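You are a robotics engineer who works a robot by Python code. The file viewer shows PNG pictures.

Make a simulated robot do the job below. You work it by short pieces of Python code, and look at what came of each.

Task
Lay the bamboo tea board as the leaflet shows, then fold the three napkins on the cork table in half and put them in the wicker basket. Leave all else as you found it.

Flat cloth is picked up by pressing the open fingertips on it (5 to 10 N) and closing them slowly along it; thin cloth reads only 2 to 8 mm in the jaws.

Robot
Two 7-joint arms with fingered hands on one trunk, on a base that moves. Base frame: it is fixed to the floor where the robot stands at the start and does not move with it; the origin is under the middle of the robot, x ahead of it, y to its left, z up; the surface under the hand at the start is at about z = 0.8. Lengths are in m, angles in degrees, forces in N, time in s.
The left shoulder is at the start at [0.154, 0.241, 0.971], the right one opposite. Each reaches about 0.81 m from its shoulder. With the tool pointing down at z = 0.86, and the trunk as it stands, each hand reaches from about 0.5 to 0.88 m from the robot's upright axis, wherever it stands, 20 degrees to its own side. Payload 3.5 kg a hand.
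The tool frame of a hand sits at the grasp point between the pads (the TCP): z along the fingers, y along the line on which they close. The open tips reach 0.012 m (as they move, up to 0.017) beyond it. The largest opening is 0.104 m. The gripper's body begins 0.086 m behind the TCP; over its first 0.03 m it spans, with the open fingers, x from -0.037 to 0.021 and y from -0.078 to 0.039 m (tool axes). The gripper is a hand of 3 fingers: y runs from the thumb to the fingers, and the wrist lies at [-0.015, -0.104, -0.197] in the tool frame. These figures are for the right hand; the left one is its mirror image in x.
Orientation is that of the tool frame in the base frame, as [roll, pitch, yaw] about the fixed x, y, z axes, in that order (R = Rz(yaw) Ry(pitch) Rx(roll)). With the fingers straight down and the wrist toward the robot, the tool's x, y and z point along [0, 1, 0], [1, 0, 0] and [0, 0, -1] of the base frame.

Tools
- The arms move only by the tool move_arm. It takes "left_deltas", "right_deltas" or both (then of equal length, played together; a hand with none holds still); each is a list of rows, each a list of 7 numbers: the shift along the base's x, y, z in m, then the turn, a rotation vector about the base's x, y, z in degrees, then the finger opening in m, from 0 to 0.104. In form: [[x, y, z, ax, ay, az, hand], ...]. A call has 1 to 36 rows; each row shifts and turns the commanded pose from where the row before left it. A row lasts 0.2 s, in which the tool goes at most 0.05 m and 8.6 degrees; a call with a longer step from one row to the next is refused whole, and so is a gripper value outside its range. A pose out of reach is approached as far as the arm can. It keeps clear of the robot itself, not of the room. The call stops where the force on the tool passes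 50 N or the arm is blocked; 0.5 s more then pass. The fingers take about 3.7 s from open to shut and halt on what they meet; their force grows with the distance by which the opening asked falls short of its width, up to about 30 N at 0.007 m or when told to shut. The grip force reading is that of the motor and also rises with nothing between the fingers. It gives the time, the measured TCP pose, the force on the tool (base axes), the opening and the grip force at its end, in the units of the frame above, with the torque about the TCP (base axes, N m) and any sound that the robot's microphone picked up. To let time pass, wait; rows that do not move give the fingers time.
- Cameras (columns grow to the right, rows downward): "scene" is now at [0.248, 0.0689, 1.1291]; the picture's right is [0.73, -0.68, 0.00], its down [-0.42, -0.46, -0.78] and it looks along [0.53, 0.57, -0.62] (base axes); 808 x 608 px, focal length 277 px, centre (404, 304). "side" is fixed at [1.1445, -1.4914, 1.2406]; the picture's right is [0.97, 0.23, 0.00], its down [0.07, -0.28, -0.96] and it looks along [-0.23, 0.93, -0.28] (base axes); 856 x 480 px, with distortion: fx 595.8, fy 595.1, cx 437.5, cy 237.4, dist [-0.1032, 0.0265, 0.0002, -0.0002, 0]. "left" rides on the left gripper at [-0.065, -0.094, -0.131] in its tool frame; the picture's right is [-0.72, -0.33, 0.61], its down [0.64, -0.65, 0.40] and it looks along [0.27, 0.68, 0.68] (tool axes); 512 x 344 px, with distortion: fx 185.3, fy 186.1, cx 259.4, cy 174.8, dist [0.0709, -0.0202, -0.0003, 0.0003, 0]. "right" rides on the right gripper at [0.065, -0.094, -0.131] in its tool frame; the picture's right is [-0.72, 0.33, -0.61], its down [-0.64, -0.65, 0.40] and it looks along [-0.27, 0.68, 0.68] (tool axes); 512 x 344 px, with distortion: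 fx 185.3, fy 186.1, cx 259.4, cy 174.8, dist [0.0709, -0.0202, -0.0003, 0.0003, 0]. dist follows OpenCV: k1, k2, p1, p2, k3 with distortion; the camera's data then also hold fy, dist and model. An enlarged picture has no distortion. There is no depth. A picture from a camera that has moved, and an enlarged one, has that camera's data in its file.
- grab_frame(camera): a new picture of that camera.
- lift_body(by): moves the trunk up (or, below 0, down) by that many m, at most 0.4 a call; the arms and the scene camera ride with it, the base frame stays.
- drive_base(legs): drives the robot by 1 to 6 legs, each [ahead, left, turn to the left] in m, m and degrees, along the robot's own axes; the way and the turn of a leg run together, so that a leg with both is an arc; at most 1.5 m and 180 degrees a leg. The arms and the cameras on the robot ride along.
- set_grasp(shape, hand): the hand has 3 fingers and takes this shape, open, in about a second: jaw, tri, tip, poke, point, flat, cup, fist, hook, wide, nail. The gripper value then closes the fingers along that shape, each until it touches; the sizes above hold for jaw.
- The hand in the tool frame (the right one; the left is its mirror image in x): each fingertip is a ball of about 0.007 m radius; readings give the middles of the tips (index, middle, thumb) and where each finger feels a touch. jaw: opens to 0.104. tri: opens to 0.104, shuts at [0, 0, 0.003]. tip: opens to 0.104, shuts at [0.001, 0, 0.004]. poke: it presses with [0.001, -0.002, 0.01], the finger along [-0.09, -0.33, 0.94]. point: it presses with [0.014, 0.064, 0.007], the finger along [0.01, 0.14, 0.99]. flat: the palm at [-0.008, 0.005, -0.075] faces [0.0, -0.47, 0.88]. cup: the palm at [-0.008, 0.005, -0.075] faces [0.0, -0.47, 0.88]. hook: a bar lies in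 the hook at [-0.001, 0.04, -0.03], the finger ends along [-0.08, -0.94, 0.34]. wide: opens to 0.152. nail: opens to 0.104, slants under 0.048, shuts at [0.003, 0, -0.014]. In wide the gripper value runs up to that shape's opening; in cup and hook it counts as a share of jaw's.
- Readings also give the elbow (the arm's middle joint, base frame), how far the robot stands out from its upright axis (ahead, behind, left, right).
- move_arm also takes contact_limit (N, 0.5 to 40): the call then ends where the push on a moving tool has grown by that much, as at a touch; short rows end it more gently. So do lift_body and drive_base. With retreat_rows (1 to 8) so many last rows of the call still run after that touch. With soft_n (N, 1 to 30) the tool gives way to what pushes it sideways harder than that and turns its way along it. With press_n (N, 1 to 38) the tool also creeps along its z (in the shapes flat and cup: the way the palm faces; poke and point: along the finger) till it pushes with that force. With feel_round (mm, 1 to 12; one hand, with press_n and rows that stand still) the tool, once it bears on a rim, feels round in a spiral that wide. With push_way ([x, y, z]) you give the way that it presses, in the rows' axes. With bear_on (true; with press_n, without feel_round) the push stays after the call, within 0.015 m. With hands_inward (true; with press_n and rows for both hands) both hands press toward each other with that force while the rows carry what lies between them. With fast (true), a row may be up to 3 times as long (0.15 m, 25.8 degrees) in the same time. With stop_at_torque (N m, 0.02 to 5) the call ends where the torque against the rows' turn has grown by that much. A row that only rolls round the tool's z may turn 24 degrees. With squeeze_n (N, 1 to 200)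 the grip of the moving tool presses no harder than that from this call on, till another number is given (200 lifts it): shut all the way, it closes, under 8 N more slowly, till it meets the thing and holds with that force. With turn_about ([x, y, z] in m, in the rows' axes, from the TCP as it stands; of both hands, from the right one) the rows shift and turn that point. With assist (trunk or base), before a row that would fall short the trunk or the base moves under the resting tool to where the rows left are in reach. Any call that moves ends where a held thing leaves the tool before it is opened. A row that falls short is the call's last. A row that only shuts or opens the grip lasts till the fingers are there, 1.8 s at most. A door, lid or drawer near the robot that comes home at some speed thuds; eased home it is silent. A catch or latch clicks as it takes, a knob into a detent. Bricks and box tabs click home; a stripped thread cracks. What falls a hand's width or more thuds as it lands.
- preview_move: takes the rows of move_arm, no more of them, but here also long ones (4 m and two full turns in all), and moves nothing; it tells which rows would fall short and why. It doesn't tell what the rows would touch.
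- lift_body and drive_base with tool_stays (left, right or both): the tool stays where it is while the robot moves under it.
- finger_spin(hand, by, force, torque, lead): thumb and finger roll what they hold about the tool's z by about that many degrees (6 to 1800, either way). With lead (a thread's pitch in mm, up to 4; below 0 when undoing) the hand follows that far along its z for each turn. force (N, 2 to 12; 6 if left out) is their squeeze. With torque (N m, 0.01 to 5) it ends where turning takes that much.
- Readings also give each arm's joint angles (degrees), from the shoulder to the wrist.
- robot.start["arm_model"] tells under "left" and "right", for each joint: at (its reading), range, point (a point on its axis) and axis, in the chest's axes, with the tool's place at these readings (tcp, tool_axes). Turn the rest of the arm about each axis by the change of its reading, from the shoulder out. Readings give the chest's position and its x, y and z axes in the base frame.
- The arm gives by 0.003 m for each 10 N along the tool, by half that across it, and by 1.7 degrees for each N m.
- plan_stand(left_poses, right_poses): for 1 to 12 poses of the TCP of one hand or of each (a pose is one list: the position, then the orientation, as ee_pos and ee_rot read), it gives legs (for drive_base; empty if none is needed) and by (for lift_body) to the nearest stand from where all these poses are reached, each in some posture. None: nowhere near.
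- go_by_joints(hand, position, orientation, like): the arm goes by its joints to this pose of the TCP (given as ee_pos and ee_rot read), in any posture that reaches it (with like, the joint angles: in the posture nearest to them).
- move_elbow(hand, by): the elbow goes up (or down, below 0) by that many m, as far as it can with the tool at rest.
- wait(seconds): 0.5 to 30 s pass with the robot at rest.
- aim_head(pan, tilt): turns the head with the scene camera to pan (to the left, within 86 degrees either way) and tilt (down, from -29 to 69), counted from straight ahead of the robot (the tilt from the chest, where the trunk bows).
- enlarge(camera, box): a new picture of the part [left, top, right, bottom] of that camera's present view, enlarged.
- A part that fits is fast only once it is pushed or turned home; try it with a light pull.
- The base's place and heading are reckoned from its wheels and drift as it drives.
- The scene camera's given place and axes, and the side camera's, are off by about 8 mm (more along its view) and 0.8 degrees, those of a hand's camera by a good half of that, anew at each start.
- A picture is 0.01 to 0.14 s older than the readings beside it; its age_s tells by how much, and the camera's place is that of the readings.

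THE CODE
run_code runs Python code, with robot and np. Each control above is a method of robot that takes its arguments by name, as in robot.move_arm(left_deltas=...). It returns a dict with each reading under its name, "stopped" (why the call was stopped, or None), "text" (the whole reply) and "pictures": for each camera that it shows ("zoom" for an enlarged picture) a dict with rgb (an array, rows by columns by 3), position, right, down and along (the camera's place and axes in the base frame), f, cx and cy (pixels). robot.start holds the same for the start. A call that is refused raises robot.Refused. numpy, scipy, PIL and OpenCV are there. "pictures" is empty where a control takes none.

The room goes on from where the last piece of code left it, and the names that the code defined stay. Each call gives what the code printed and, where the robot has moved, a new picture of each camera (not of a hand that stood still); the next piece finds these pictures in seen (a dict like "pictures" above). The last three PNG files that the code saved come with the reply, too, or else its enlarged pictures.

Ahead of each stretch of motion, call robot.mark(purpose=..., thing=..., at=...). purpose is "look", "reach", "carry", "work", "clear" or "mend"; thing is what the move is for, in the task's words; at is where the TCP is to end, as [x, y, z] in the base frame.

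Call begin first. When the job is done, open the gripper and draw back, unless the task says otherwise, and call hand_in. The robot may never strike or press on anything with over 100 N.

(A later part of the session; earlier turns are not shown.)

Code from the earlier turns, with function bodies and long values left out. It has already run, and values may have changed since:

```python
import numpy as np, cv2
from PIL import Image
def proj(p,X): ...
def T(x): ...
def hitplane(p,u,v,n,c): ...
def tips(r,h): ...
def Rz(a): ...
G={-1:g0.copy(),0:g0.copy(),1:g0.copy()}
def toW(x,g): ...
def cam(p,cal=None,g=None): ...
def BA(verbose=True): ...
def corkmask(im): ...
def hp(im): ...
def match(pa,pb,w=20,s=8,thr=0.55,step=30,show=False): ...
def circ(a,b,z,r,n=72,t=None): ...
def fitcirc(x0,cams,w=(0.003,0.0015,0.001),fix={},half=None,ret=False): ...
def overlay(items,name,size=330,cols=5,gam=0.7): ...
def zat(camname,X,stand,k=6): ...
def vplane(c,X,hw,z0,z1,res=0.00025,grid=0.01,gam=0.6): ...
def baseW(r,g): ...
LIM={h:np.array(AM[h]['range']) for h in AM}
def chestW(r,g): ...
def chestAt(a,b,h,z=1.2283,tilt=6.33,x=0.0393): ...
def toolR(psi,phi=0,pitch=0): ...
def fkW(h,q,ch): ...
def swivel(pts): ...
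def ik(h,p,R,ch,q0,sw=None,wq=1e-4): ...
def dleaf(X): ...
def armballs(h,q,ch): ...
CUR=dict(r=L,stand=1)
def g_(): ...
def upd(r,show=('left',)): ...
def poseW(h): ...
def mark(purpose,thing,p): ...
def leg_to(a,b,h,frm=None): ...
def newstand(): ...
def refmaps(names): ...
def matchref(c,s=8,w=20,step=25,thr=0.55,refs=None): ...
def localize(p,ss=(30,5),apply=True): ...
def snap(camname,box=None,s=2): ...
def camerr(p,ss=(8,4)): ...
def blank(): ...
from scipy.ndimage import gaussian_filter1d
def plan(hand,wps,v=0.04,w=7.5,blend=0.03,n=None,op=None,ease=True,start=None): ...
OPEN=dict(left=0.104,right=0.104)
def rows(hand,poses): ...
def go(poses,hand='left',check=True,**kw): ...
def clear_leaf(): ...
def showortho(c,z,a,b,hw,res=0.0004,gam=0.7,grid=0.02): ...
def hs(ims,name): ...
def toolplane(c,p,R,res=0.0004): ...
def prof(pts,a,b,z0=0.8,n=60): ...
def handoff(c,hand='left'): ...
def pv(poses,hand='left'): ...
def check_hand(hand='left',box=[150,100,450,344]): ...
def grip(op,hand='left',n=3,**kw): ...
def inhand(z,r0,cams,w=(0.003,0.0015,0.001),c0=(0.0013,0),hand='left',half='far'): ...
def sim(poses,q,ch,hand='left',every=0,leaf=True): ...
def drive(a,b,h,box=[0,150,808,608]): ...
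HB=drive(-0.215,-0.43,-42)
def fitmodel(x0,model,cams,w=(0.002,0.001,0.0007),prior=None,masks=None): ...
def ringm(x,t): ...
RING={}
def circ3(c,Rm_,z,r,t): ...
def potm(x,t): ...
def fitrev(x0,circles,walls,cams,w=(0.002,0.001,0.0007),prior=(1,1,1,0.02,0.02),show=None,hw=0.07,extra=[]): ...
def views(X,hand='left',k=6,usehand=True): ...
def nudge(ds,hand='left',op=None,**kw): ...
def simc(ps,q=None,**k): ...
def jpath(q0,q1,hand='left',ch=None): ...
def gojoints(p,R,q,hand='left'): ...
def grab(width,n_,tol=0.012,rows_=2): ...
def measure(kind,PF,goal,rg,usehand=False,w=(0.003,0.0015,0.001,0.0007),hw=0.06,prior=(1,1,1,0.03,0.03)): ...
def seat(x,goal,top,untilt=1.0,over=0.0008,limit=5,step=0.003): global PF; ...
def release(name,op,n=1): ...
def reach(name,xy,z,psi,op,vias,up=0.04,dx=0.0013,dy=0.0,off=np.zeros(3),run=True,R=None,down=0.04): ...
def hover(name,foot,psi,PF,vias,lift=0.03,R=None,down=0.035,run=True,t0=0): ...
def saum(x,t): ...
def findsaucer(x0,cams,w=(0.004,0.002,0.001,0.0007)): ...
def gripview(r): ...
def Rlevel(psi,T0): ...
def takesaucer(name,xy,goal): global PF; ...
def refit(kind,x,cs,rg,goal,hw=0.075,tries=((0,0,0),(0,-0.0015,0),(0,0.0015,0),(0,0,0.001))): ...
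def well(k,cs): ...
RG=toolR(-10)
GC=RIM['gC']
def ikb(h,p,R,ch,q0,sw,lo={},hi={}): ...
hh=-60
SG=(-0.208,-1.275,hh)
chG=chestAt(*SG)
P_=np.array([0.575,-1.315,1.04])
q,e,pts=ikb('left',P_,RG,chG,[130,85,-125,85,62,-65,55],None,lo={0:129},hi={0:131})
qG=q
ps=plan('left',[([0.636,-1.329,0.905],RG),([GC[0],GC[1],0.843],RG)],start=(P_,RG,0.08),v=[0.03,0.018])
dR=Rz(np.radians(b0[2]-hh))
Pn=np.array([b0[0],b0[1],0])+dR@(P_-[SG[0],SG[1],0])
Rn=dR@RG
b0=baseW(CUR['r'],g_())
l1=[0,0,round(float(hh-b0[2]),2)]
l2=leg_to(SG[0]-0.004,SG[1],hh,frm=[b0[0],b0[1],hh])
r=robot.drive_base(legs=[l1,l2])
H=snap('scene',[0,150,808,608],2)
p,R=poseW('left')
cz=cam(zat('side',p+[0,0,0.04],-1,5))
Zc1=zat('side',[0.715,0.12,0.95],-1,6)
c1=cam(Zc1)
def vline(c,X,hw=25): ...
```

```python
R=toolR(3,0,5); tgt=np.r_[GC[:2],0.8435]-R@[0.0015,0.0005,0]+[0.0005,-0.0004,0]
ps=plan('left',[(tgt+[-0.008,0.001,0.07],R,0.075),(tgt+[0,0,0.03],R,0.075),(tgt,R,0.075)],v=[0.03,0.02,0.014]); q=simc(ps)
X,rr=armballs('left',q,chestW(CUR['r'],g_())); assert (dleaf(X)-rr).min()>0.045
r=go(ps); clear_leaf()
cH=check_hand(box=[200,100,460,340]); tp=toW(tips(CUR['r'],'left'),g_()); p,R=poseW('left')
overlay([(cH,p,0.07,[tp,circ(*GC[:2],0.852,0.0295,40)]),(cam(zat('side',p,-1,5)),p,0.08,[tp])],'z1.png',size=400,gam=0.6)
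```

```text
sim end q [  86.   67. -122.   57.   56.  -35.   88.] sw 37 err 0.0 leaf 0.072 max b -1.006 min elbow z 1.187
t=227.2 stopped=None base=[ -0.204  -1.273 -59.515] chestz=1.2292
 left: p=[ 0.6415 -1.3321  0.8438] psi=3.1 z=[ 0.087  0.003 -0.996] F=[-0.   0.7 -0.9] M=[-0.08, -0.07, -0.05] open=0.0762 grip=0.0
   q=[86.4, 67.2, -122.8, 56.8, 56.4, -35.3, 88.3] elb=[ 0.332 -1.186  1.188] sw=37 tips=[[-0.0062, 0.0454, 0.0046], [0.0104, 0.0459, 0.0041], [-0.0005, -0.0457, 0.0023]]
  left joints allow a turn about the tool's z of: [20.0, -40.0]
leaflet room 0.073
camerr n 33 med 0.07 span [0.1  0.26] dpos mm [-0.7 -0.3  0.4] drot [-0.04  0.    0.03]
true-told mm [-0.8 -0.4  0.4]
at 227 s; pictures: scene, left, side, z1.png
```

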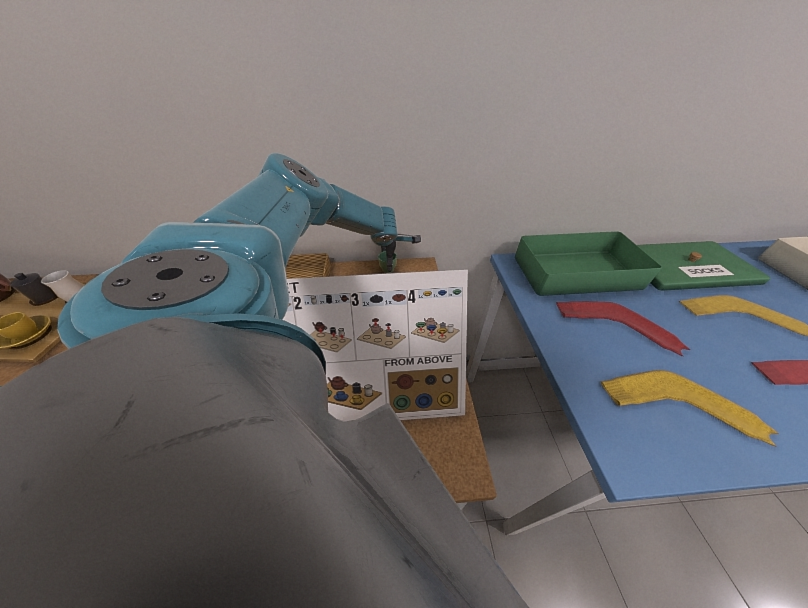

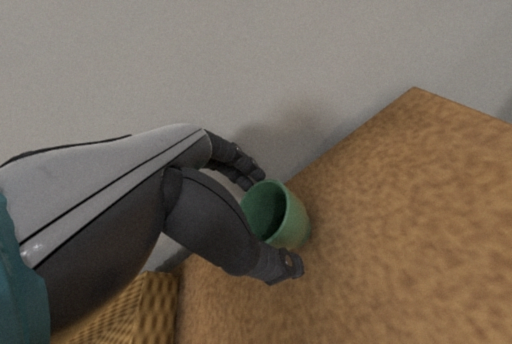

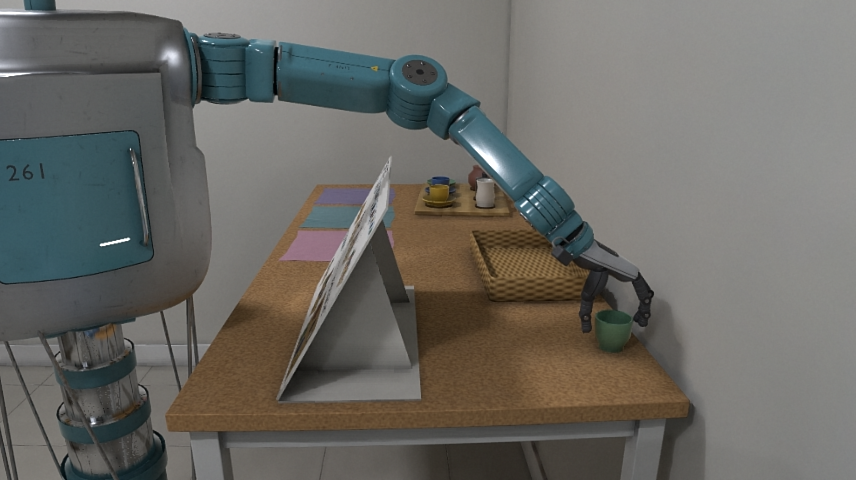

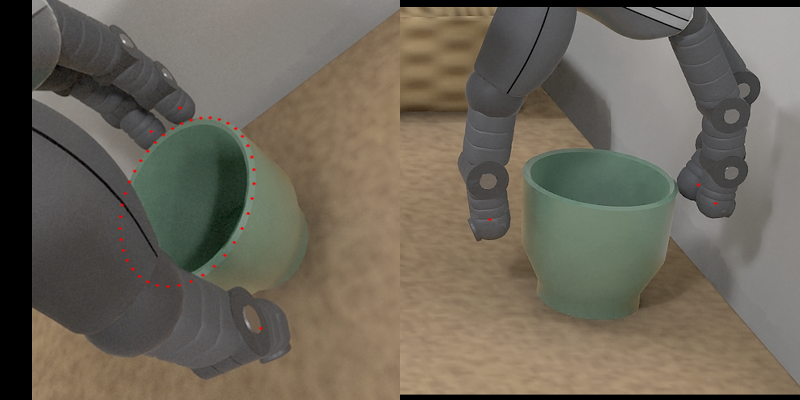

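```python
r=grab(0.056,9,tol=0.013); p,R=poseW('left'); PF=R.T@(np.r_[GC[:2],0.8]-p-[-0.0008,-0.0004,0.0004]); print(PF)
mark('carry','green cup',np.r_[RING['f1'][:2],0.865])
ps=plan('left',[(p+[-0.004,0,0.04],R),([0.55,-1.315,0.99],R)],v=[0.02,0.035],op=0.0); simc(ps); r=go(ps); clear_leaf()
p,R=poseW('left'); b0=baseW(CUR['r'],g_())
for st in((-0.215,-0.40,-59.5),(-0.215,-0.48,-59.5),(-0.215,-0.50,-42),(-0.215,-0.56,-42)):
    dR=Rz(np.radians(st[2]-b0[2])); pn=np.array([st[0],st[1],0])+dR@(p-[b0[0],b0[1],0]); print(st,np.round(pn,3))
    Rf=toolR(15,0,5); t2=np.r_[RING['f1'][:2],0.875]
    sim(plan('left',[(t2+[0.01,-0.01,0.045],Rf),(t2,Rf)],start=(pn,dR@R,0)),CUR['r']['left_joint angles'],chestAt(*st))
blank()
```

```text
t=229.0 stopped=None base=[ -0.204  -1.274 -59.515] chestz=1.2292
 left: p=[ 0.6414 -1.3322  0.8438] psi=3.1 z=[ 0.087  0.005 -0.996] F=[ 0.1  0.3 -0.5] M=[-0.07, 0.0, -0.03] open=0.0507 grip=8.9
   q=[86.4, 67.2, -122.8, 56.8, 56.4, -35.3, 88.3] elb=[ 0.332 -1.186  1.188] sw=37 tips=[[-0.006, 0.0308, 0.0039], [0.0109, 0.0311, 0.0041], [0.0, -0.0359, 0.0027]]
  left_touch: [[-0.0047, 0.0261, 0.0035], [0.011, 0.0255, 0.0028], [0.0003, -0.0303, 0.0028]] | left joints allow a turn about the tool's z of: [20.0, -40.0]
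[ 0.0025 -0.003   0.0441]
sim end q [ 109.   94. -111.  102.   45.  -71.   82.] sw 5 err 0.0 leaf 0.074 max b -1.006 min elbow z 1.189
t=231.3 stopped=None base=[ -0.204  -1.273 -59.515] chestz=1.2292
 left: p=[ 0.5506 -1.3147  0.9896] psi=3.1 z=[ 0.087  0.003 -0.996] F=[ 0.   0.5 -1.3] M=[-0.07, -0.03, -0.05] open=0.0501 grip=9.1
   q=[106.5, 93.5, -109.0, 101.7, 45.5, -71.1, 81.7] elb=[ 0.3   -1.061  1.219] sw=5 tips=[[-0.0052, 0.0312, 0.0038], [0.0122, 0.0314, 0.0038], [-0.0008, -0.036, 0.0035]]
  left_touch: [[-0.0046, 0.0266, 0.003], [0.0111, 0.0257, 0.0033], [0.0001, -0.0301, 0.0027]] | left joints allow a turn about the tool's z of: [130.0, -110.0]
leaflet room 0.1
(-0.215, -0.4, -59.5) [ 0.539 -0.441  0.99 ]
sim end q [ 104.  139. -123.  108.   30.  -45.   75.] sw 13 err 0.0 leaf 0.541 max b 0.015 min elbow z 1.181
(-0.215, -0.48, -59.5) [ 0.539 -0.521  0.99 ]
sim end q [ 103.  143. -120.   96.   42.  -33.   58.] sw 15 err 0.0 leaf 0.464 max b -0.058 min elbow z 1.185
(-0.215, -0.5, -42) [ 0.517 -0.312  0.99 ]
sim end q [ 104.  117. -125.   97.   37.  -37.   71.] sw 18 err 0.0 leaf 0.639 max b -0.022 min elbow z 1.194
(-0.215, -0.56, -42) [ 0.517 -0.372  0.99 ]
sim end q [ 104.  119. -124.   87.   49.  -29.   55.] sw 19 err 0.0 leaf 0.581 max b -0.078 min elbow z 1.193
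at 231 s; pictures: scene, left, side, z0.png
```

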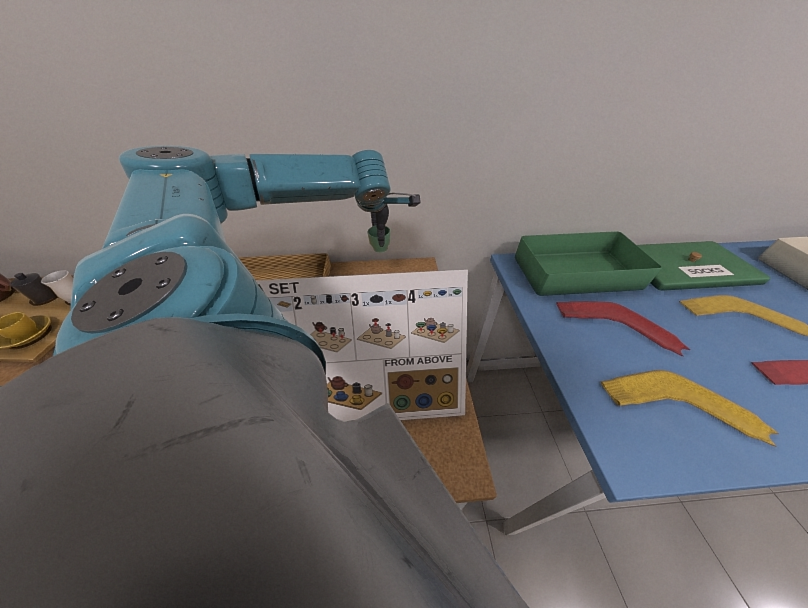

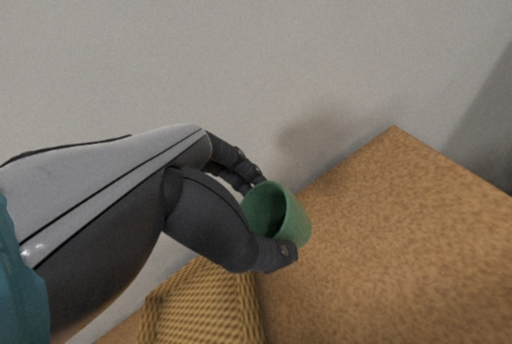

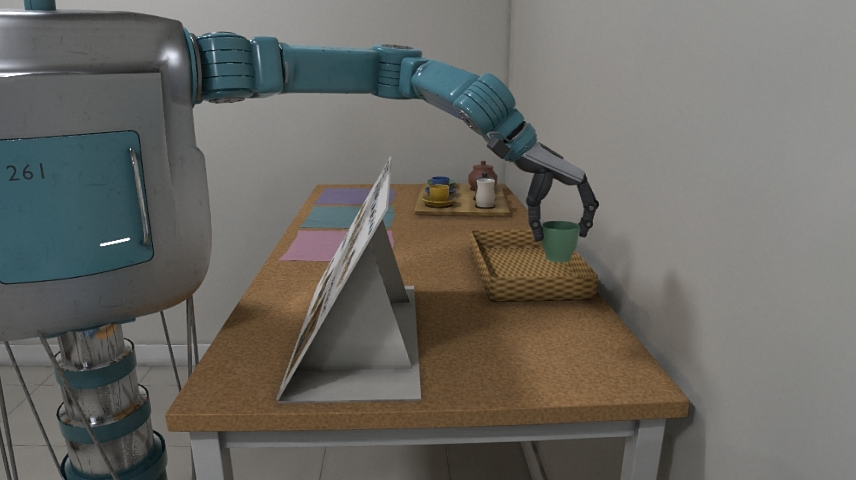

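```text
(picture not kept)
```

```python
print(poseW('left'), G, PF, OPEN)
print(CUR['r']['text'])
```

```text
(array([ 0.5506, -1.3147,  0.9896]), array([[-0.0538,  0.9947,  0.0871],
       [ 0.9985,  0.0538,  0.003 ],
       [-0.0017,  0.0872, -0.9962]])) {-1: array([-0.3571, -0.4187, -0.2911]), 0: array([-0.3571, -0.4187, -0.2911]), 1: array([-0.3607, -0.419 , -0.2794]), 2: array([-0.36  , -0.4211, -0.2793]), 3: array([-0.3572, -0.4172, -0.2705]), 4: array([-0.3568, -0.4194, -0.2668]), 5: array([-0.3562, -0.4188, -0.2651]), 6: array([-0.3564, -0.4146, -0.2638])} [ 0.0025 -0.003   0.0441] {'left': 0.0, 'right': 0.104}
t: 231.3
left_ee_pos: [1.1103, -0.6325, 0.9896]
left_ee_rot: [175.0, 0.1, 108.2]
left_contact_force: [-0.1, 0.5, -1.3]
left_torque: [-0.07, -0.03, -0.05]
left_opening: 0.0501
left_finger_force: 9.1
left_shape: wide
left_fingertips: [[-0.0052, 0.0312, 0.0038], [0.0122, 0.0314, 0.0038], [-0.0008, -0.036, 0.0035]]
left_touch: [[-0.0046, 0.0266, 0.003], [0.0111, 0.0257, 0.0033], [0.0001, -0.0301, 0.0027]]
left_joint angles: [106.5, 93.5, -109.0, 101.7, 45.5, -71.1, 81.7]
left_elbow: [0.802, -0.453, 1.219]
right_ee_pos: [0.4555, -1.3629, 0.9798]
right_ee_rot: [179.9, 0.1, 35.2]
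right_contact_force: [-0.1, 0.2, 0.0]
right_torque: [-0.03, -0.02, 0.0]
right_opening: 0.1036
right_finger_force: 0.1
right_shape: jaw
right_fingertips: [[0.0058, 0.0567, 0.0033], [-0.0111, 0.0587, 0.0045], [-0.0001, -0.0597, 0.002]]
right_joint angles: [22.4, 48.9, -6.4, 125.5, 36.0, -93.7, 37.7]
right_elbow: [0.146, -1.224, 1.042]
left joints allow a turn about the tool's z of: [130.0, -110.0]
trunk travel left (down, up): [-0.323, 0.431]
robot x, y, heading: [0.3713, -0.7894, -44.4]
stands out: [0.54, 0.24, 0.7, 0.54]
chest position: [0.3992, -0.8195, 1.2292]
chest axes: [[0.7083, -0.6974, -0.1095], [0.7016, 0.7126, -0.0001], [0.0781, -0.0768, 0.994]]
head pan, tilt: [55.0, 45.1]
at 231 s; pictures: none, as the robot has not moved
```

```python
r=CUR['r']; b0=baseW(r,g_()); p,R=poseW('left'); print(b0)
l1=leg_to(-0.222,-0.84,b0[2]); l2=leg_to(-0.219,-0.54,-42,frm=np.array([-0.222,-0.84,b0[2]])); print(l1,l2)
# path check
rel=Rz(-np.radians(b0[2]))@(p-[b0[0],b0[1],0]); q=r['left_joint angles']; ch0=chestW(r,g_())
X0,rr=armballs('left',q,ch0); Xr=(X0-[b0[0],b0[1],0])@Rz(np.radians(b0[2]))
x=b0.copy(); room=9; amax=-9
for lg in (l1,l2):
    for i in range(50):
        x[:2]+=(Rz(np.radians(x[2]+lg[2]/100))@[lg[0]/50,lg[1]/50,0])[:2]; x[2]+=lg[2]/50
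        X=Xr@Rz(np.radians(x[2])).T+[x[0],x[1],0]; room=min(room,(dleaf(X)-rr).min()); amax=max(amax,x[0])
print('end',x,'leaf room',room,'axis amax',amax, 'tcp end',Rz(np.radians(x[2]))@rel+[x[0],x[1],0])
pe=Rz(np.radians(x[2]))@rel+[x[0],x[1],0]; Re=Rz(np.radians(x[2]-b0[2]))@R
Rg=toolR(15,0,5); tgt=np.r_[RING['f1'][:2],0.832]-Rg@PF
ps=plan('left',[((0.45,-0.19,0.965),Rg),(tgt+[0,0,0.04],Rg),(tgt,Rg)],v=[0.04,0.03,0.016],start=(pe,Re,0.0),op=0.0)
sim(ps,q,chestAt(*x),every=2)
print(len(ps))
```

```text
[ -0.2038  -1.2735 -59.5152]
[-0.3828, 0.2042, 0.0] [-0.2313, 0.1929, 17.52]
end [ -0.219   -0.54   -41.9952] leaf room 0.0996027765770525 axis amax -0.20414113738384104 tcp end [ 0.5128 -0.3523  0.9896]
    [ 0.51 -0.35  0.99] [ 107.   94. -109.  102.   45.  -71.   81.] 5 [ 0.19 -0.18  1.22]
    [ 0.49 -0.29  0.98] [ 106.  106. -108.  106.   45.  -65.   73.] 4 [ 0.15 -0.14  1.21]
    [ 0.46 -0.22  0.97] [ 104.  117. -107.  106.   47.  -56.   61.] 4 [ 0.09 -0.12  1.2 ]
    [ 0.45 -0.17  0.94] [ 103.  122. -111.  100.   50.  -45.   54.] 8 [ 0.07 -0.11  1.2 ]
    [ 0.45 -0.14  0.91] [ 105.  121. -118.   93.   49.  -37.   54.] 12 [ 0.07 -0.11  1.19]
    [ 0.45 -0.14  0.88] [ 108.  120. -125.   90.   45.  -34.   57.] 15 [ 0.08 -0.12  1.18]
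sim end q [ 108.  119. -125.   90.   45.  -34.   57.] sw 15 err 0.0 leaf 0.599 max b -0.055 min elbow z 1.183
12
at 231 s; pictures: none, as the robot has not moved
```

```python
mark('carry','green cup',np.array([0.513,-0.352,0.99]))
r=robot.drive_base(legs=[l1,l2]); newstand(); CUR['r']=r; print(r['stopped'])
H=snap('scene',[0,150,808,608],2); localize(H); blank(); upd(r); clear_leaf()
```

```text
None
localize n 217 inl 200 med 0.15 span [0.625 1.425] base [ -0.2175  -0.5455 -42.1646] change [0.     0.0012 0.8506]
t=235.9 stopped=None base=[ -0.217  -0.545 -42.165] chestz=1.2292
 left: p=[ 0.5143 -0.3548  0.9894] psi=20.5 z=[ 0.082  0.029 -0.996] F=[-0.3  0.1 -1. ] M=[-0.01, -0.04, -0.01] open=0.0498 grip=8.5
   q=[106.5, 93.5, -109.0, 101.7, 45.6, -71.1, 81.7] elb=[ 0.199 -0.189  1.219] sw=5 tips=[[-0.0052, 0.0312, 0.0038], [0.0117, 0.0302, 0.0039], [0.0007, -0.0355, 0.0028]]
  left_touch: [[-0.0041, 0.0259, 0.0029], [0.0097, 0.0264, 0.0029], [0.0013, -0.0307, 0.0029]]
leaflet room 0.591
at 236 s; pictures: scene, right, left, side, z0.png
```

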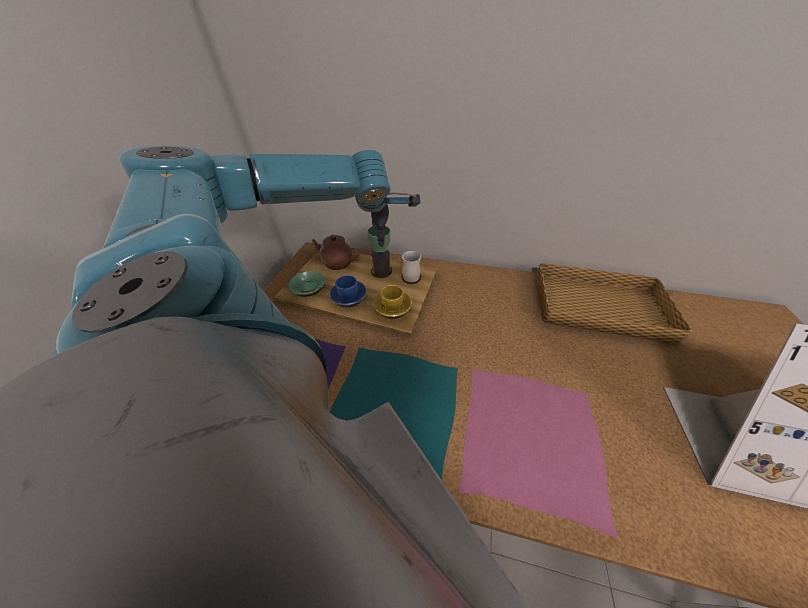

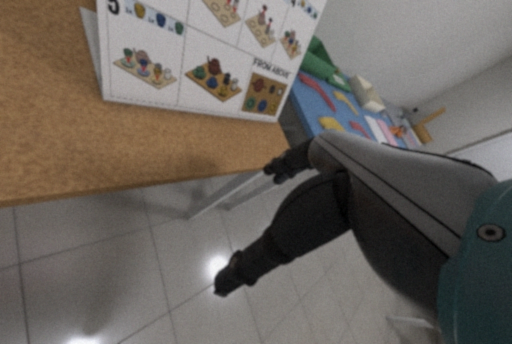

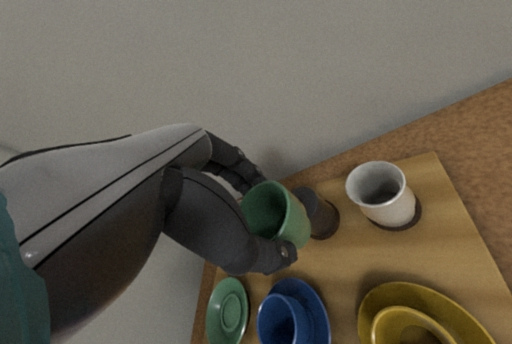

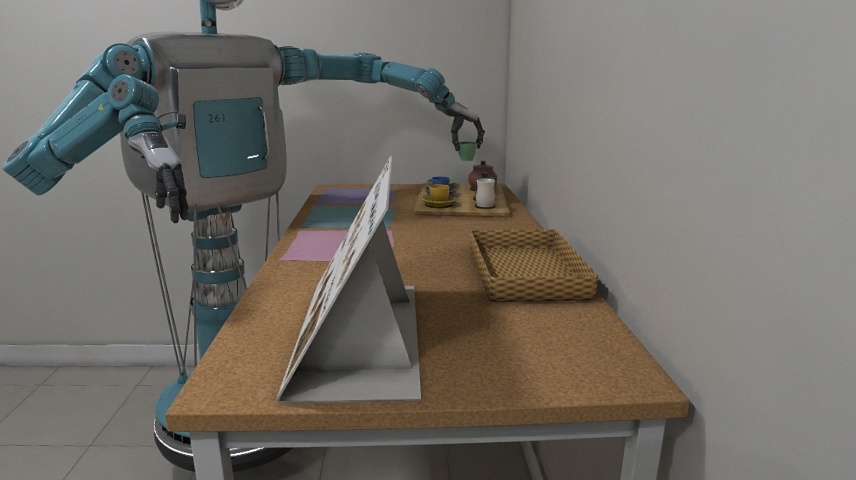

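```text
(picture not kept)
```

```python
Rg=toolR(15,0,5); tgt=np.r_[RING['f1'][:2],0.834]-Rg@PF
ps=plan('left',[((0.455,-0.20,0.968),Rg),(tgt+[0,0,0.045],Rg),(tgt,Rg)],v=[0.04,0.03,0.016],op=0.0)
simc(ps); print(len(ps))
mark('carry','green cup',tgt-[0,0,0.012]); go(ps)
goal=np.r_[RING['f1'][:2],0.8215]
x,cs=measure('cup',PF,goal,0.0214,usehand=True,hw=0.06); w=well('f1',cs); print(x,w)
```

```text
sim end q [ 108.  120. -125.   90.   46.  -33.   56.] sw 14 err 0.0 leaf 0.598 max b -0.06 min elbow z 1.183
12
t=238.7 stopped=None base=[ -0.218  -0.545 -42.165] chestz=1.2296
 left: p=[ 0.4497 -0.1405  0.8782] psi=14.9 z=[ 0.084  0.022 -0.996] F=[-0.9  0.6 -0.6] M=[-0.07, -0.09, -0.04] open=0.0498 grip=9.4
   q=[107.5, 120.0, -124.8, 89.8, 46.0, -32.9, 56.3] elb=[ 0.078 -0.12   1.186] sw=15 tips=[[-0.0052, 0.0312, 0.0038], [0.0115, 0.0302, 0.004], [-0.0011, -0.0359, 0.0029]]
  left_touch: [[-0.0039, 0.0265, 0.0035], [0.0103, 0.0264, 0.003], [0.0006, -0.0305, 0.0029]] | left joints allow a turn about the tool's z of: [10.0, -130.0]
fit [ 0.4482 -0.1385  0.8349] tilt [ 0.4 -1.2] med 0.17 n 556
guess [ 0.4499 -0.1379  0.834 ] foot - goal mm [-1.7 -0.8 13.4]
fit [ 0.4483 -0.1383  0.8163] tilt [ 1.3 -0. ] med 0.11 n 342
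[ 0.4482 -0.1385  0.8349  0.0064 -0.0207] [ 0.4483 -0.1383  0.8163  0.0221 -0.    ]
at 239 s; pictures: scene, left, side, z1.png, z2.png
```

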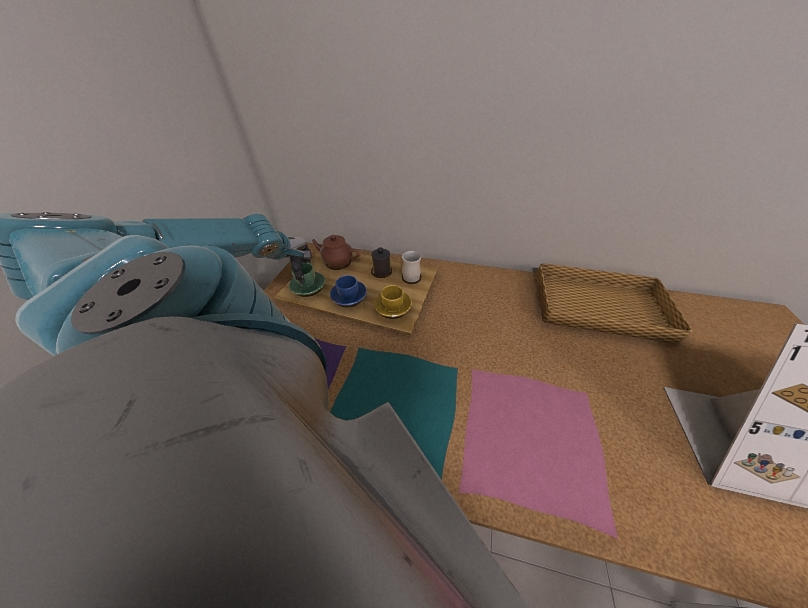

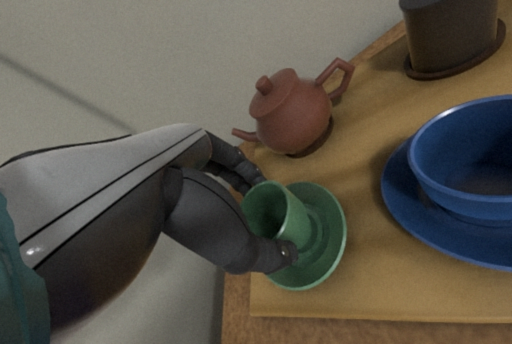

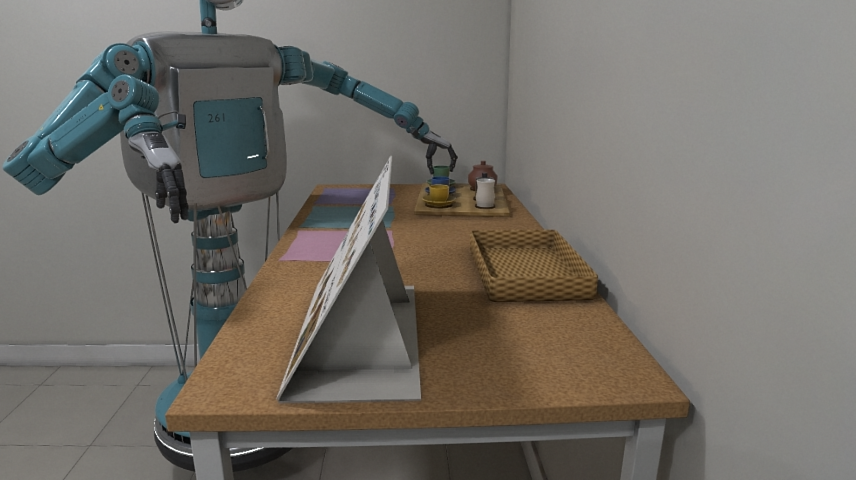

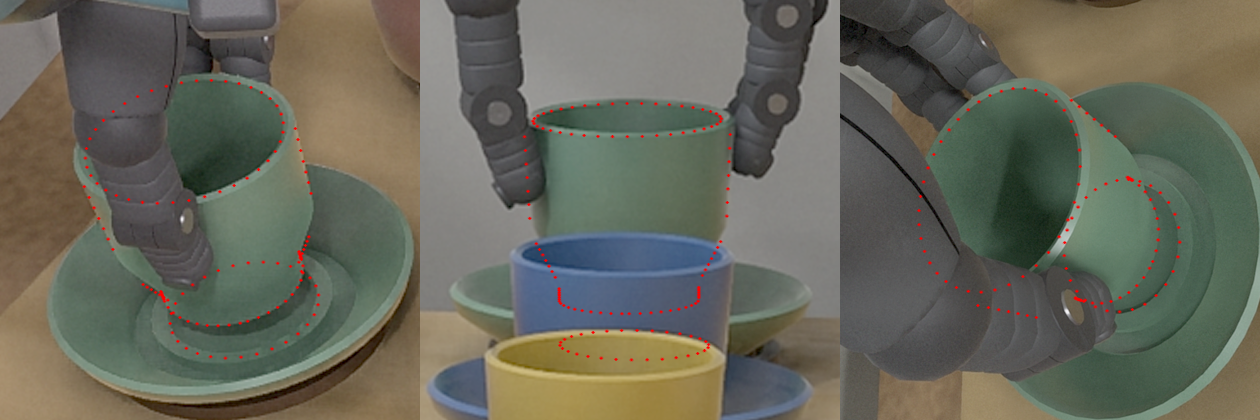

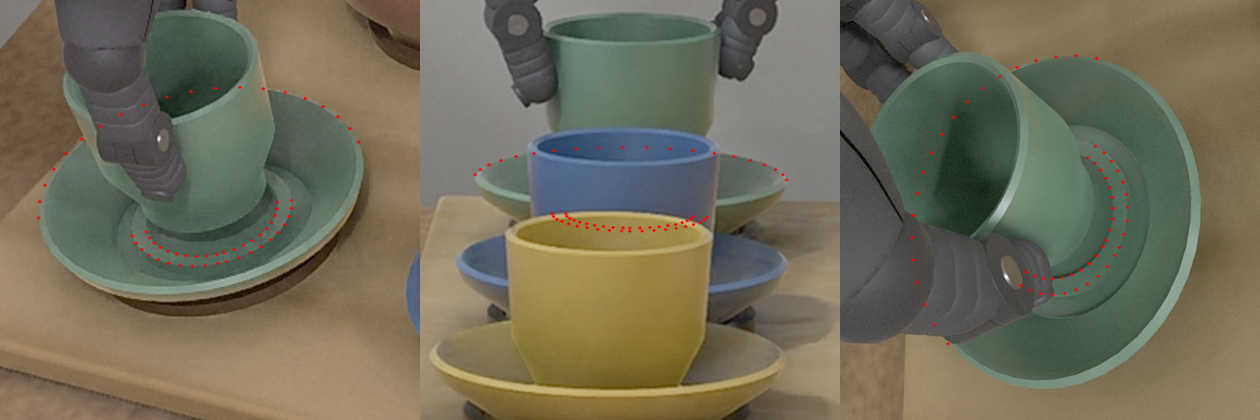

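```python
r=seat(x,np.r_[w[:2],0.8215],0.825,untilt=0.3,limit=3.5,over=0.001,step=0.0022)
p,R=poseW('left'); print('foot',p+R@PF)
x2,cs=measure('cup',PF,np.r_[w[:2],0.8215],0.0214,usehand=True,hw=0.06)
```

```text
t=240.7 stopped=None base=[ -0.217  -0.545 -42.165] chestz=1.2296
 left: p=[ 0.4501 -0.14    0.8642] psi=14.9 z=[ 0.077  0.021 -0.997] F=[-0.7  0.2  0.4] M=[-0.01, -0.06, 0.01] open=0.0498 grip=9.0
   q=[108.9, 118.7, -128.3, 87.6, 45.3, -31.0, 57.7] elb=[ 0.085 -0.123  1.183] sw=17 tips=[[-0.0052, 0.0312, 0.0038], [0.0115, 0.0302, 0.004], [-0.0011, -0.0359, 0.0029]]
  left_touch: [[-0.0037, 0.0262, 0.0029], [0.0114, 0.0256, 0.0032], [-0.0001, -0.0308, 0.0027]] | left joints allow a turn about the tool's z of: [10.0, -130.0]
foot [ 0.4483 -0.1381  0.8209]
fit [ 0.4482 -0.1382  0.8222] tilt [ 0.4 -1. ] med 0.22 n 493
guess [ 0.4483 -0.1381  0.8209] foot - goal mm [-0.1  0.1  0.7]
at 241 s; pictures: scene, left, side, z1.png
```

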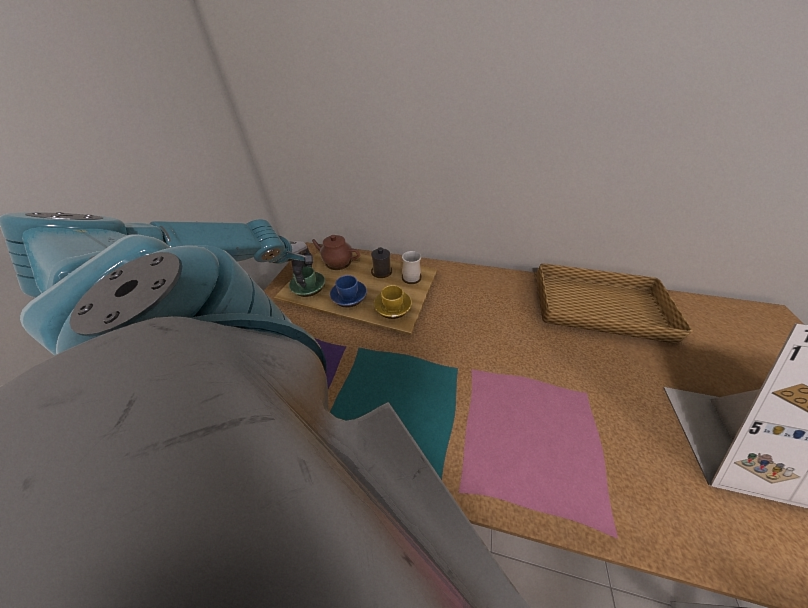

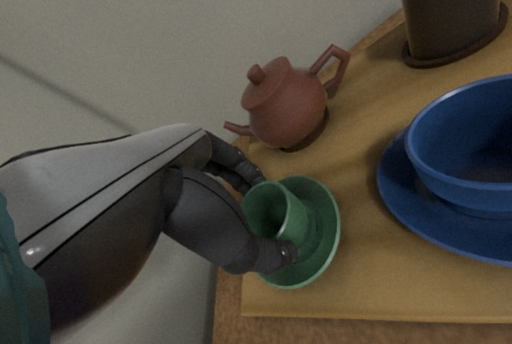

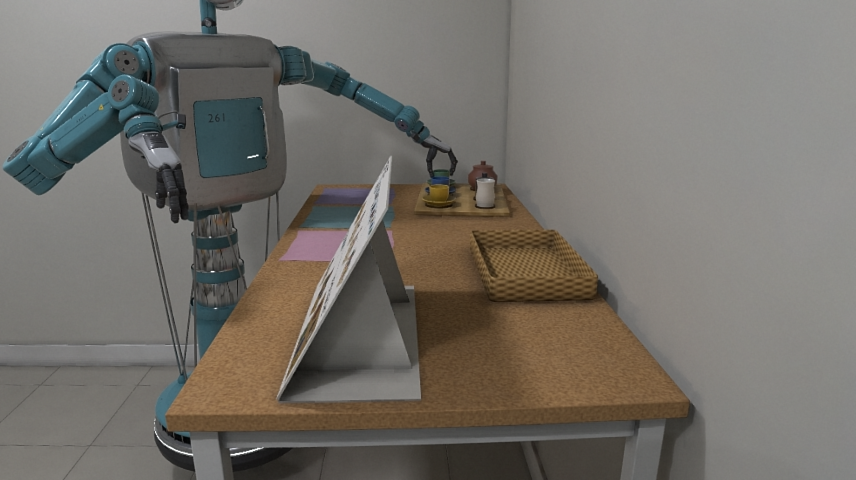

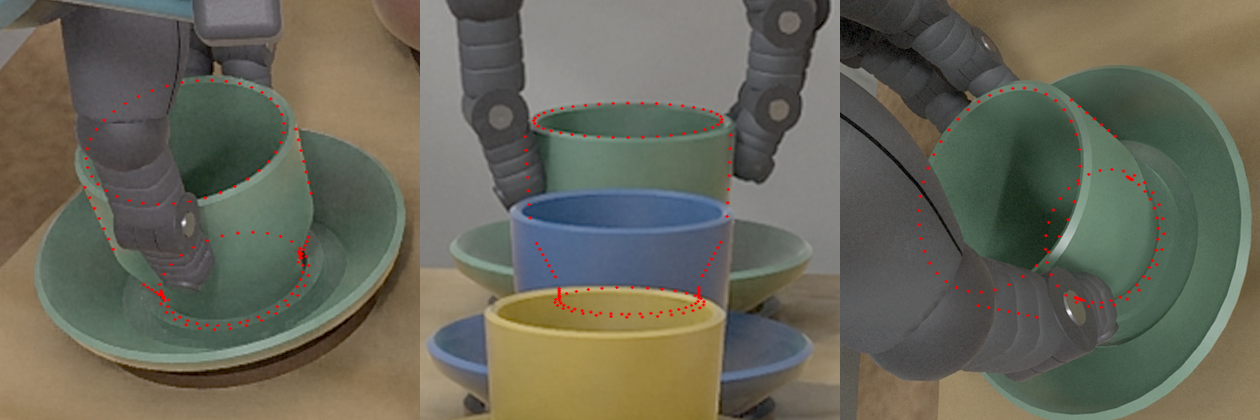

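```python
release('green cup',0.078)
z1=zat('scene',np.array([0.16,-0.756,0.80]),CUR['stand'],k=3)
z2=zat('side',np.array([0.16,-0.70,0.80]),-1,k=6)
z3=zat('scene',np.array([0.27,-0.62,0.80]),CUR['stand'],k=6)
for i,z in enumerate((z1,z2,z3)): Image.fromarray(z['rgb']).save(f'z{i+1}.png')
```

```text
t=242.1 stopped=None base=[ -0.218  -0.545 -42.165] chestz=1.2296
 left: p=[ 0.4501 -0.14    0.8638] psi=14.9 z=[ 0.077  0.021 -0.997] F=[-0.4  0.3 -0.4] M=[-0.03, -0.05, -0.01] open=0.0781 grip=0.0
   q=[109.0, 118.7, -128.4, 87.5, 45.3, -31.0, 57.7] elb=[ 0.085 -0.123  1.182] sw=17 tips=[[-0.0062, 0.0463, 0.0036], [0.0116, 0.0451, 0.0033], [0.0003, -0.047, 0.0031]]
  left joints allow a turn about the tool's z of: [10.0, -130.0]
at 242 s; pictures: scene, left, side, z1.png, z2.png, z3.png
```

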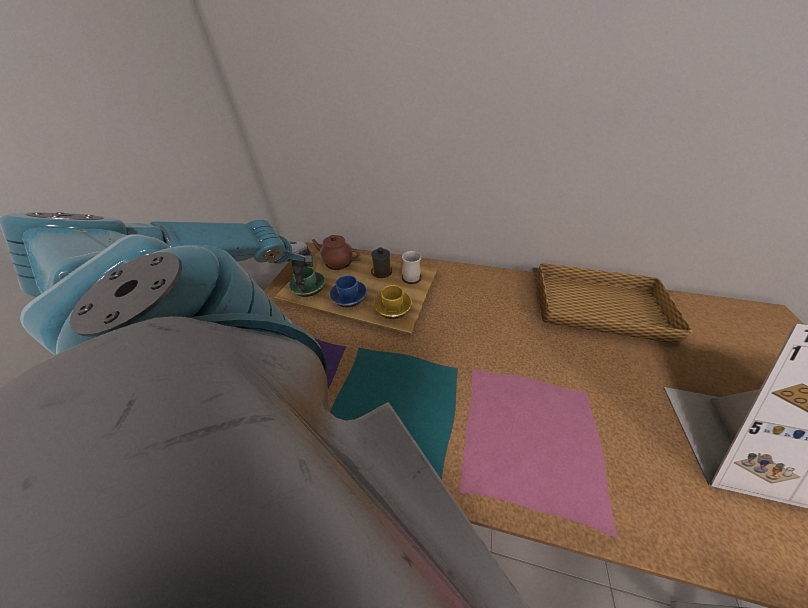

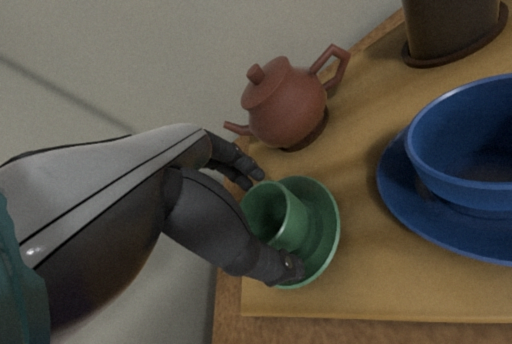

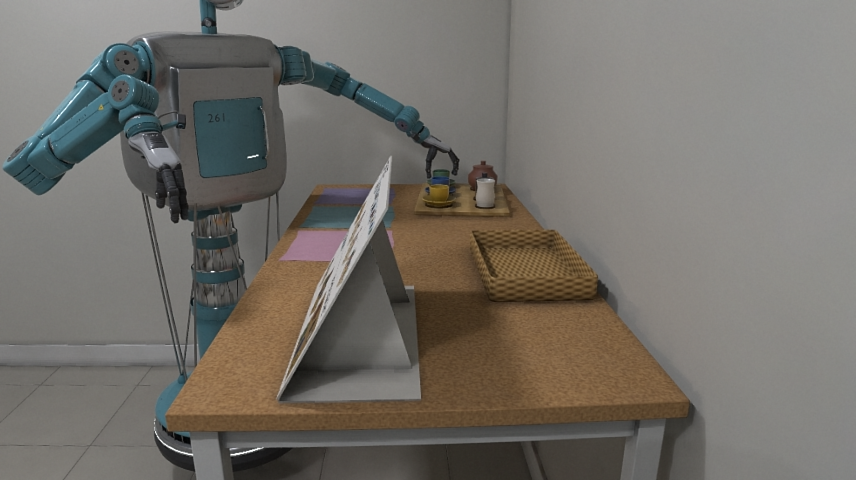

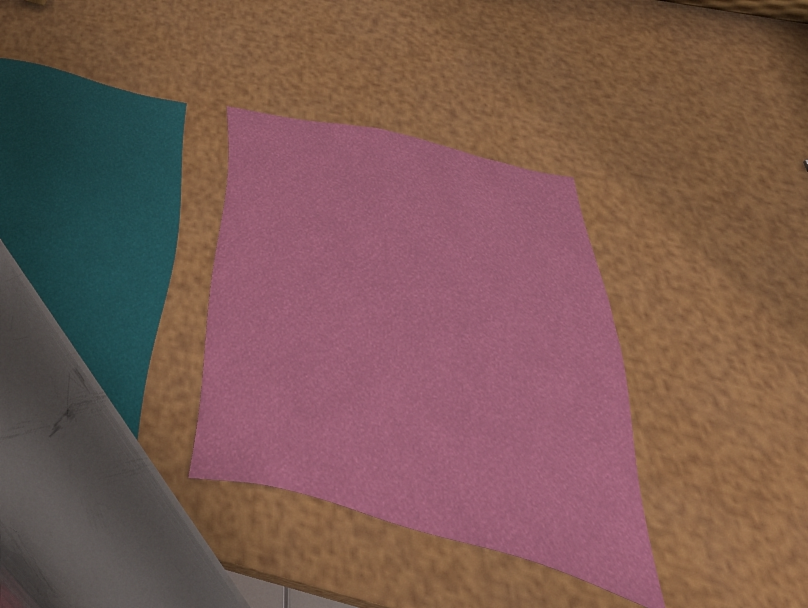

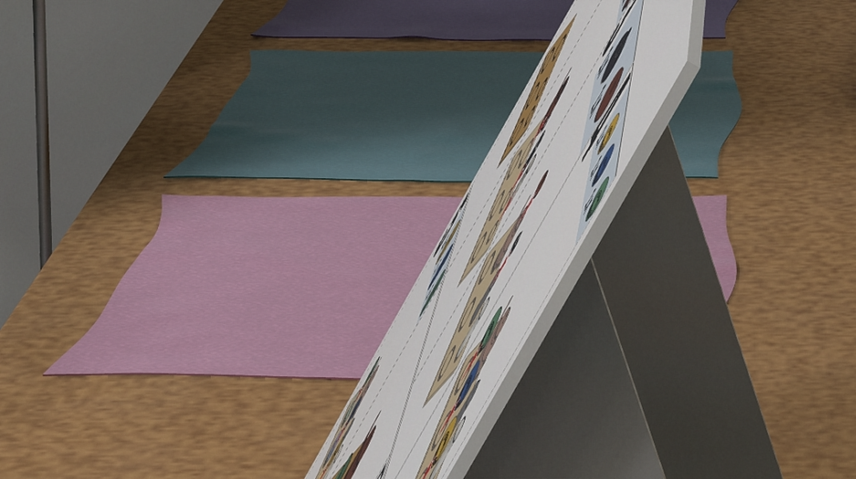

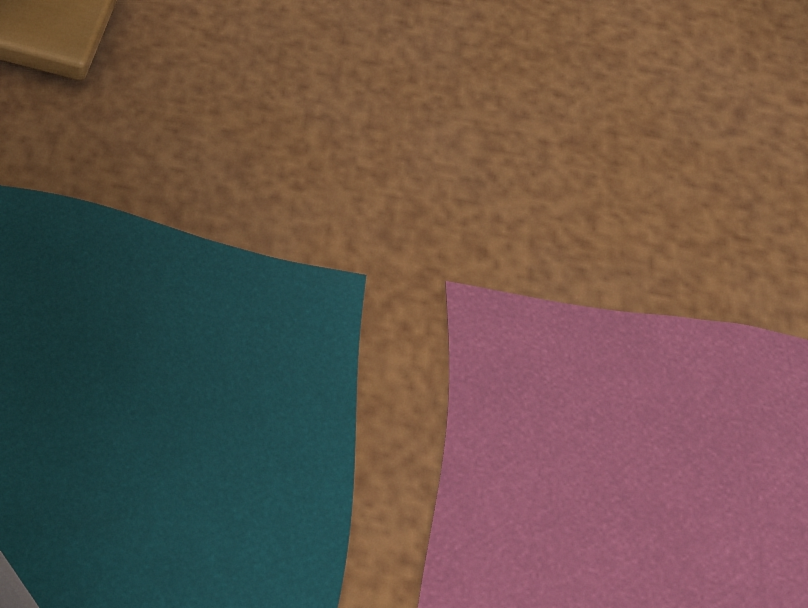

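```python
print(LIM['left'].T, LIM['right'].T)
NAP={'purple':np.array([(0.035,-0.068),(0.031,-0.316),(0.280,-0.323),(0.285,-0.082)]),'teal':np.array([(0.034,-0.348),(0.029,-0.596),(0.280,-0.603),(0.283,-0.356)]),'pink':np.array([(0.033,-0.629),(0.029,-0.876),(0.279,-0.883),(0.283,-0.635)])}
def chestroom(h,q,ch):
    X,rr=armballs(h,q,ch); Y=(X[4:]-ch[0])@ch[1]; rr=rr[4:]
    lo=np.array([-0.11,-0.18,-0.38]); hi=np.array([0.115,0.18,0.05]); d=np.linalg.norm(Y-np.clip(Y,lo,hi),axis=1); return (d-rr).min()
qr=np.array(CUR['r']['right_joint angles'])
for st,names in (((-0.34,-0.40,0),('teal','purple')),((-0.36,-0.36,0),('teal','purple')),((-0.36,-0.756,0),('pink',))):
    ch=chestAt(*st); print('stand',st)
    for nm in names:
        N=NAP[nm]
        for h,b,psi,sw,q0 in (('left',N[3,1]-0.03,-12,-50,[-22,49,7,110,-36,-80,-38]),('right',N[2,1]+0.03,12,-130,qr)):
            for a,z,pt in ((0.25,0.81,0),(0.17,0.89,10),(0.09,0.82,20)):
                q,e,pts=ik(h,np.array([a,b,z]),toolR(psi,0,pt),ch,q0,sw)
                print(f'  {nm} {h} a={a}',np.round(q),round(e,4),'sw',round(swivel(pts)),'elb',np.round(pts[3],2),'chest',round(chestroom(h,q,ch),3))
```

```text
[[ -66.  -23. -147.    2. -164. -115. -172.]
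 [ 170.  147.  147.  144.  164.  115.  172.]] [[ -66.  -23. -147.    2. -164. -115. -172.]
 [ 170.  147.  147.  144.  164.  115.  172.]]
stand (-0.34, -0.4, 0)
  teal left a=0.25 [ 50.   3. -53.  65.  14. -62.  38.] 0.0 sw -50 elb [-0.06 -0.17  1.02] chest 0.008
  teal left a=0.17 [ 41.  14. -56. 104.   3. -79.  48.] 0.0 sw -50 elb [-0.1  -0.11  0.99] chest 0.031
  teal left a=0.09 [ 28.  22. -70. 111. -23. -70.  67.] 0.0 sw -50 elb [-0.16 -0.07  0.96] chest 0.048
  teal right a=0.25 [ 40.  21. -37.  79.  23. -61.  20.] 0.0 sw -130 elb [-0.1  -0.73  1.  ] chest 0.051
  teal right a=0.17 [ 25.  30. -31. 116.  16. -71.  29.] 0.0 sw -130 elb [-0.17 -0.78  0.98] chest 0.075
  teal right a=0.09 [ -1.  34. -30. 122.  -8. -48.  40.] 0.0 sw -130 elb [-0.29 -0.79  0.97] chest 0.077
  purple left a=0.25 [ 36.  28. -23.  77.  34. -59.   2.] 0.0 sw -50 elb [-0.12 -0.03  1.  ] chest 0.072
  purple left a=0.17 [ 15.  35.  -8. 113.  32. -66.   9.] 0.0 sw -50 elb [-0.22  0.01  0.98] chest 0.09
  purple left a=0.09 [-14.  26.   2. 119.  28. -40.  -2.] 0.0 sw -50 elb [-0.35 -0.02  0.96] chest 0.073
  purple right a=0.25 [ 61. -21. -59.  30.  11. -51.  45.] 0.0 sw -130 elb [-0.05 -0.51  1.08] chest -0.027
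  purple right a=0.17 [ 50.  -5. -66.  84.  -1. -79.  58.] 0.0 sw -130 elb [-0.07 -0.59  1.02] chest -0.013
  purple right a=0.09 [ 38.   1. -82.  91. -23. -77.  76.] 0.0 sw -130 elb [-0.12 -0.62  0.97] chest -0.006
stand (-0.36, -0.36, 0)
  teal left a=0.25 [ 56.  -6. -55.  49.  14. -56.  38.] 0.0 sw -50 elb [-0.06 -0.17  1.05] chest -0.008
  teal left a=0.17 [ 46.   7. -59.  94.   2. -77.  50.] 0.0 sw -50 elb [-0.1  -0.11  1.  ] chest 0.015
  teal left a=0.09 [ 33.  14. -73. 102. -22. -71.  68.] 0.0 sw -50 elb [-0.16 -0.07  0.96] chest 0.029
  teal right a=0.25 [ 42.  22. -34.  72.  28. -58.  12.] 0.0 sw -130 elb [-0.11 -0.7   1.01] chest 0.055
  teal right a=0.17 [ 25.  32. -24. 111.  22. -68.  22.] 0.0 sw -130 elb [-0.19 -0.75  0.98] chest 0.08
  teal right a=0.09 [ -3.  31. -19. 118.   4. -43.  26.] 0.0 sw -130 elb [-0.32 -0.75  0.96] chest 0.08
  purple left a=0.25 [ 41.  24. -30.  72.  31. -58.   6.] 0.0 sw -50 elb [-0.12 -0.01  1.01] chest 0.061
  purple left a=0.17 [ 22.  33. -17. 110.  26. -66.  15.] 0.0 sw -50 elb [-0.21  0.04  0.98] chest 0.084
  purple left a=0.09 [ -7.  30.  -9. 118.  15. -41.  14.] 0.0 sw -50 elb [-0.33  0.03  0.96] chest 0.078
  purple right a=0.25 [ 60. -15. -57.  35.  14. -51.  40.] 0.0 sw -130 elb [-0.06 -0.5   1.07] chest -0.02
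  purple right a=0.17 [ 49.   1. -62.  87.   1. -77.  53.] 0.0 sw -130 elb [-0.09 -0.58  1.01] chest 0.0
  purple right a=0.09 [ 37.   7. -77.  96. -22. -73.  72.] 0.0 sw -130 elb [-0.14 -0.61  0.97] chest 0.011
stand (-0.36, -0.756, 0)
  pink left a=0.25 [ 48.  11. -46.  67.  19. -59.  28.] 0.0 sw -50 elb [-0.09 -0.48  1.02] chest 0.027
  pink left a=0.17 [ 36.  22. -45. 107.   9. -74.  39.] 0.0 sw -50 elb [-0.14 -0.42  0.99] chest 0.053
  pink left a=0.09 [ 18.  29. -53. 115. -17. -59.  56.] 0.0 sw -50 elb [-0.23 -0.39  0.96] chest 0.065
  pink right a=0.25 [ 48.  12. -46.  68.  20. -59.  27.] 0.0 sw -130 elb [-0.09 -1.04  1.02] chest 0.029
  pink right a=0.17 [ 36.  23. -44. 108.  10. -74.  38.] 0.0 sw -130 elb [-0.14 -1.09  0.99] chest 0.055
  pink right a=0.09 [ 17.  30. -52. 116. -17. -58.  55.] 0.0 sw -130 elb [-0.23 -1.13  0.96] chest 0.067
at 242 s; pictures: none, as the robot has not moved
```

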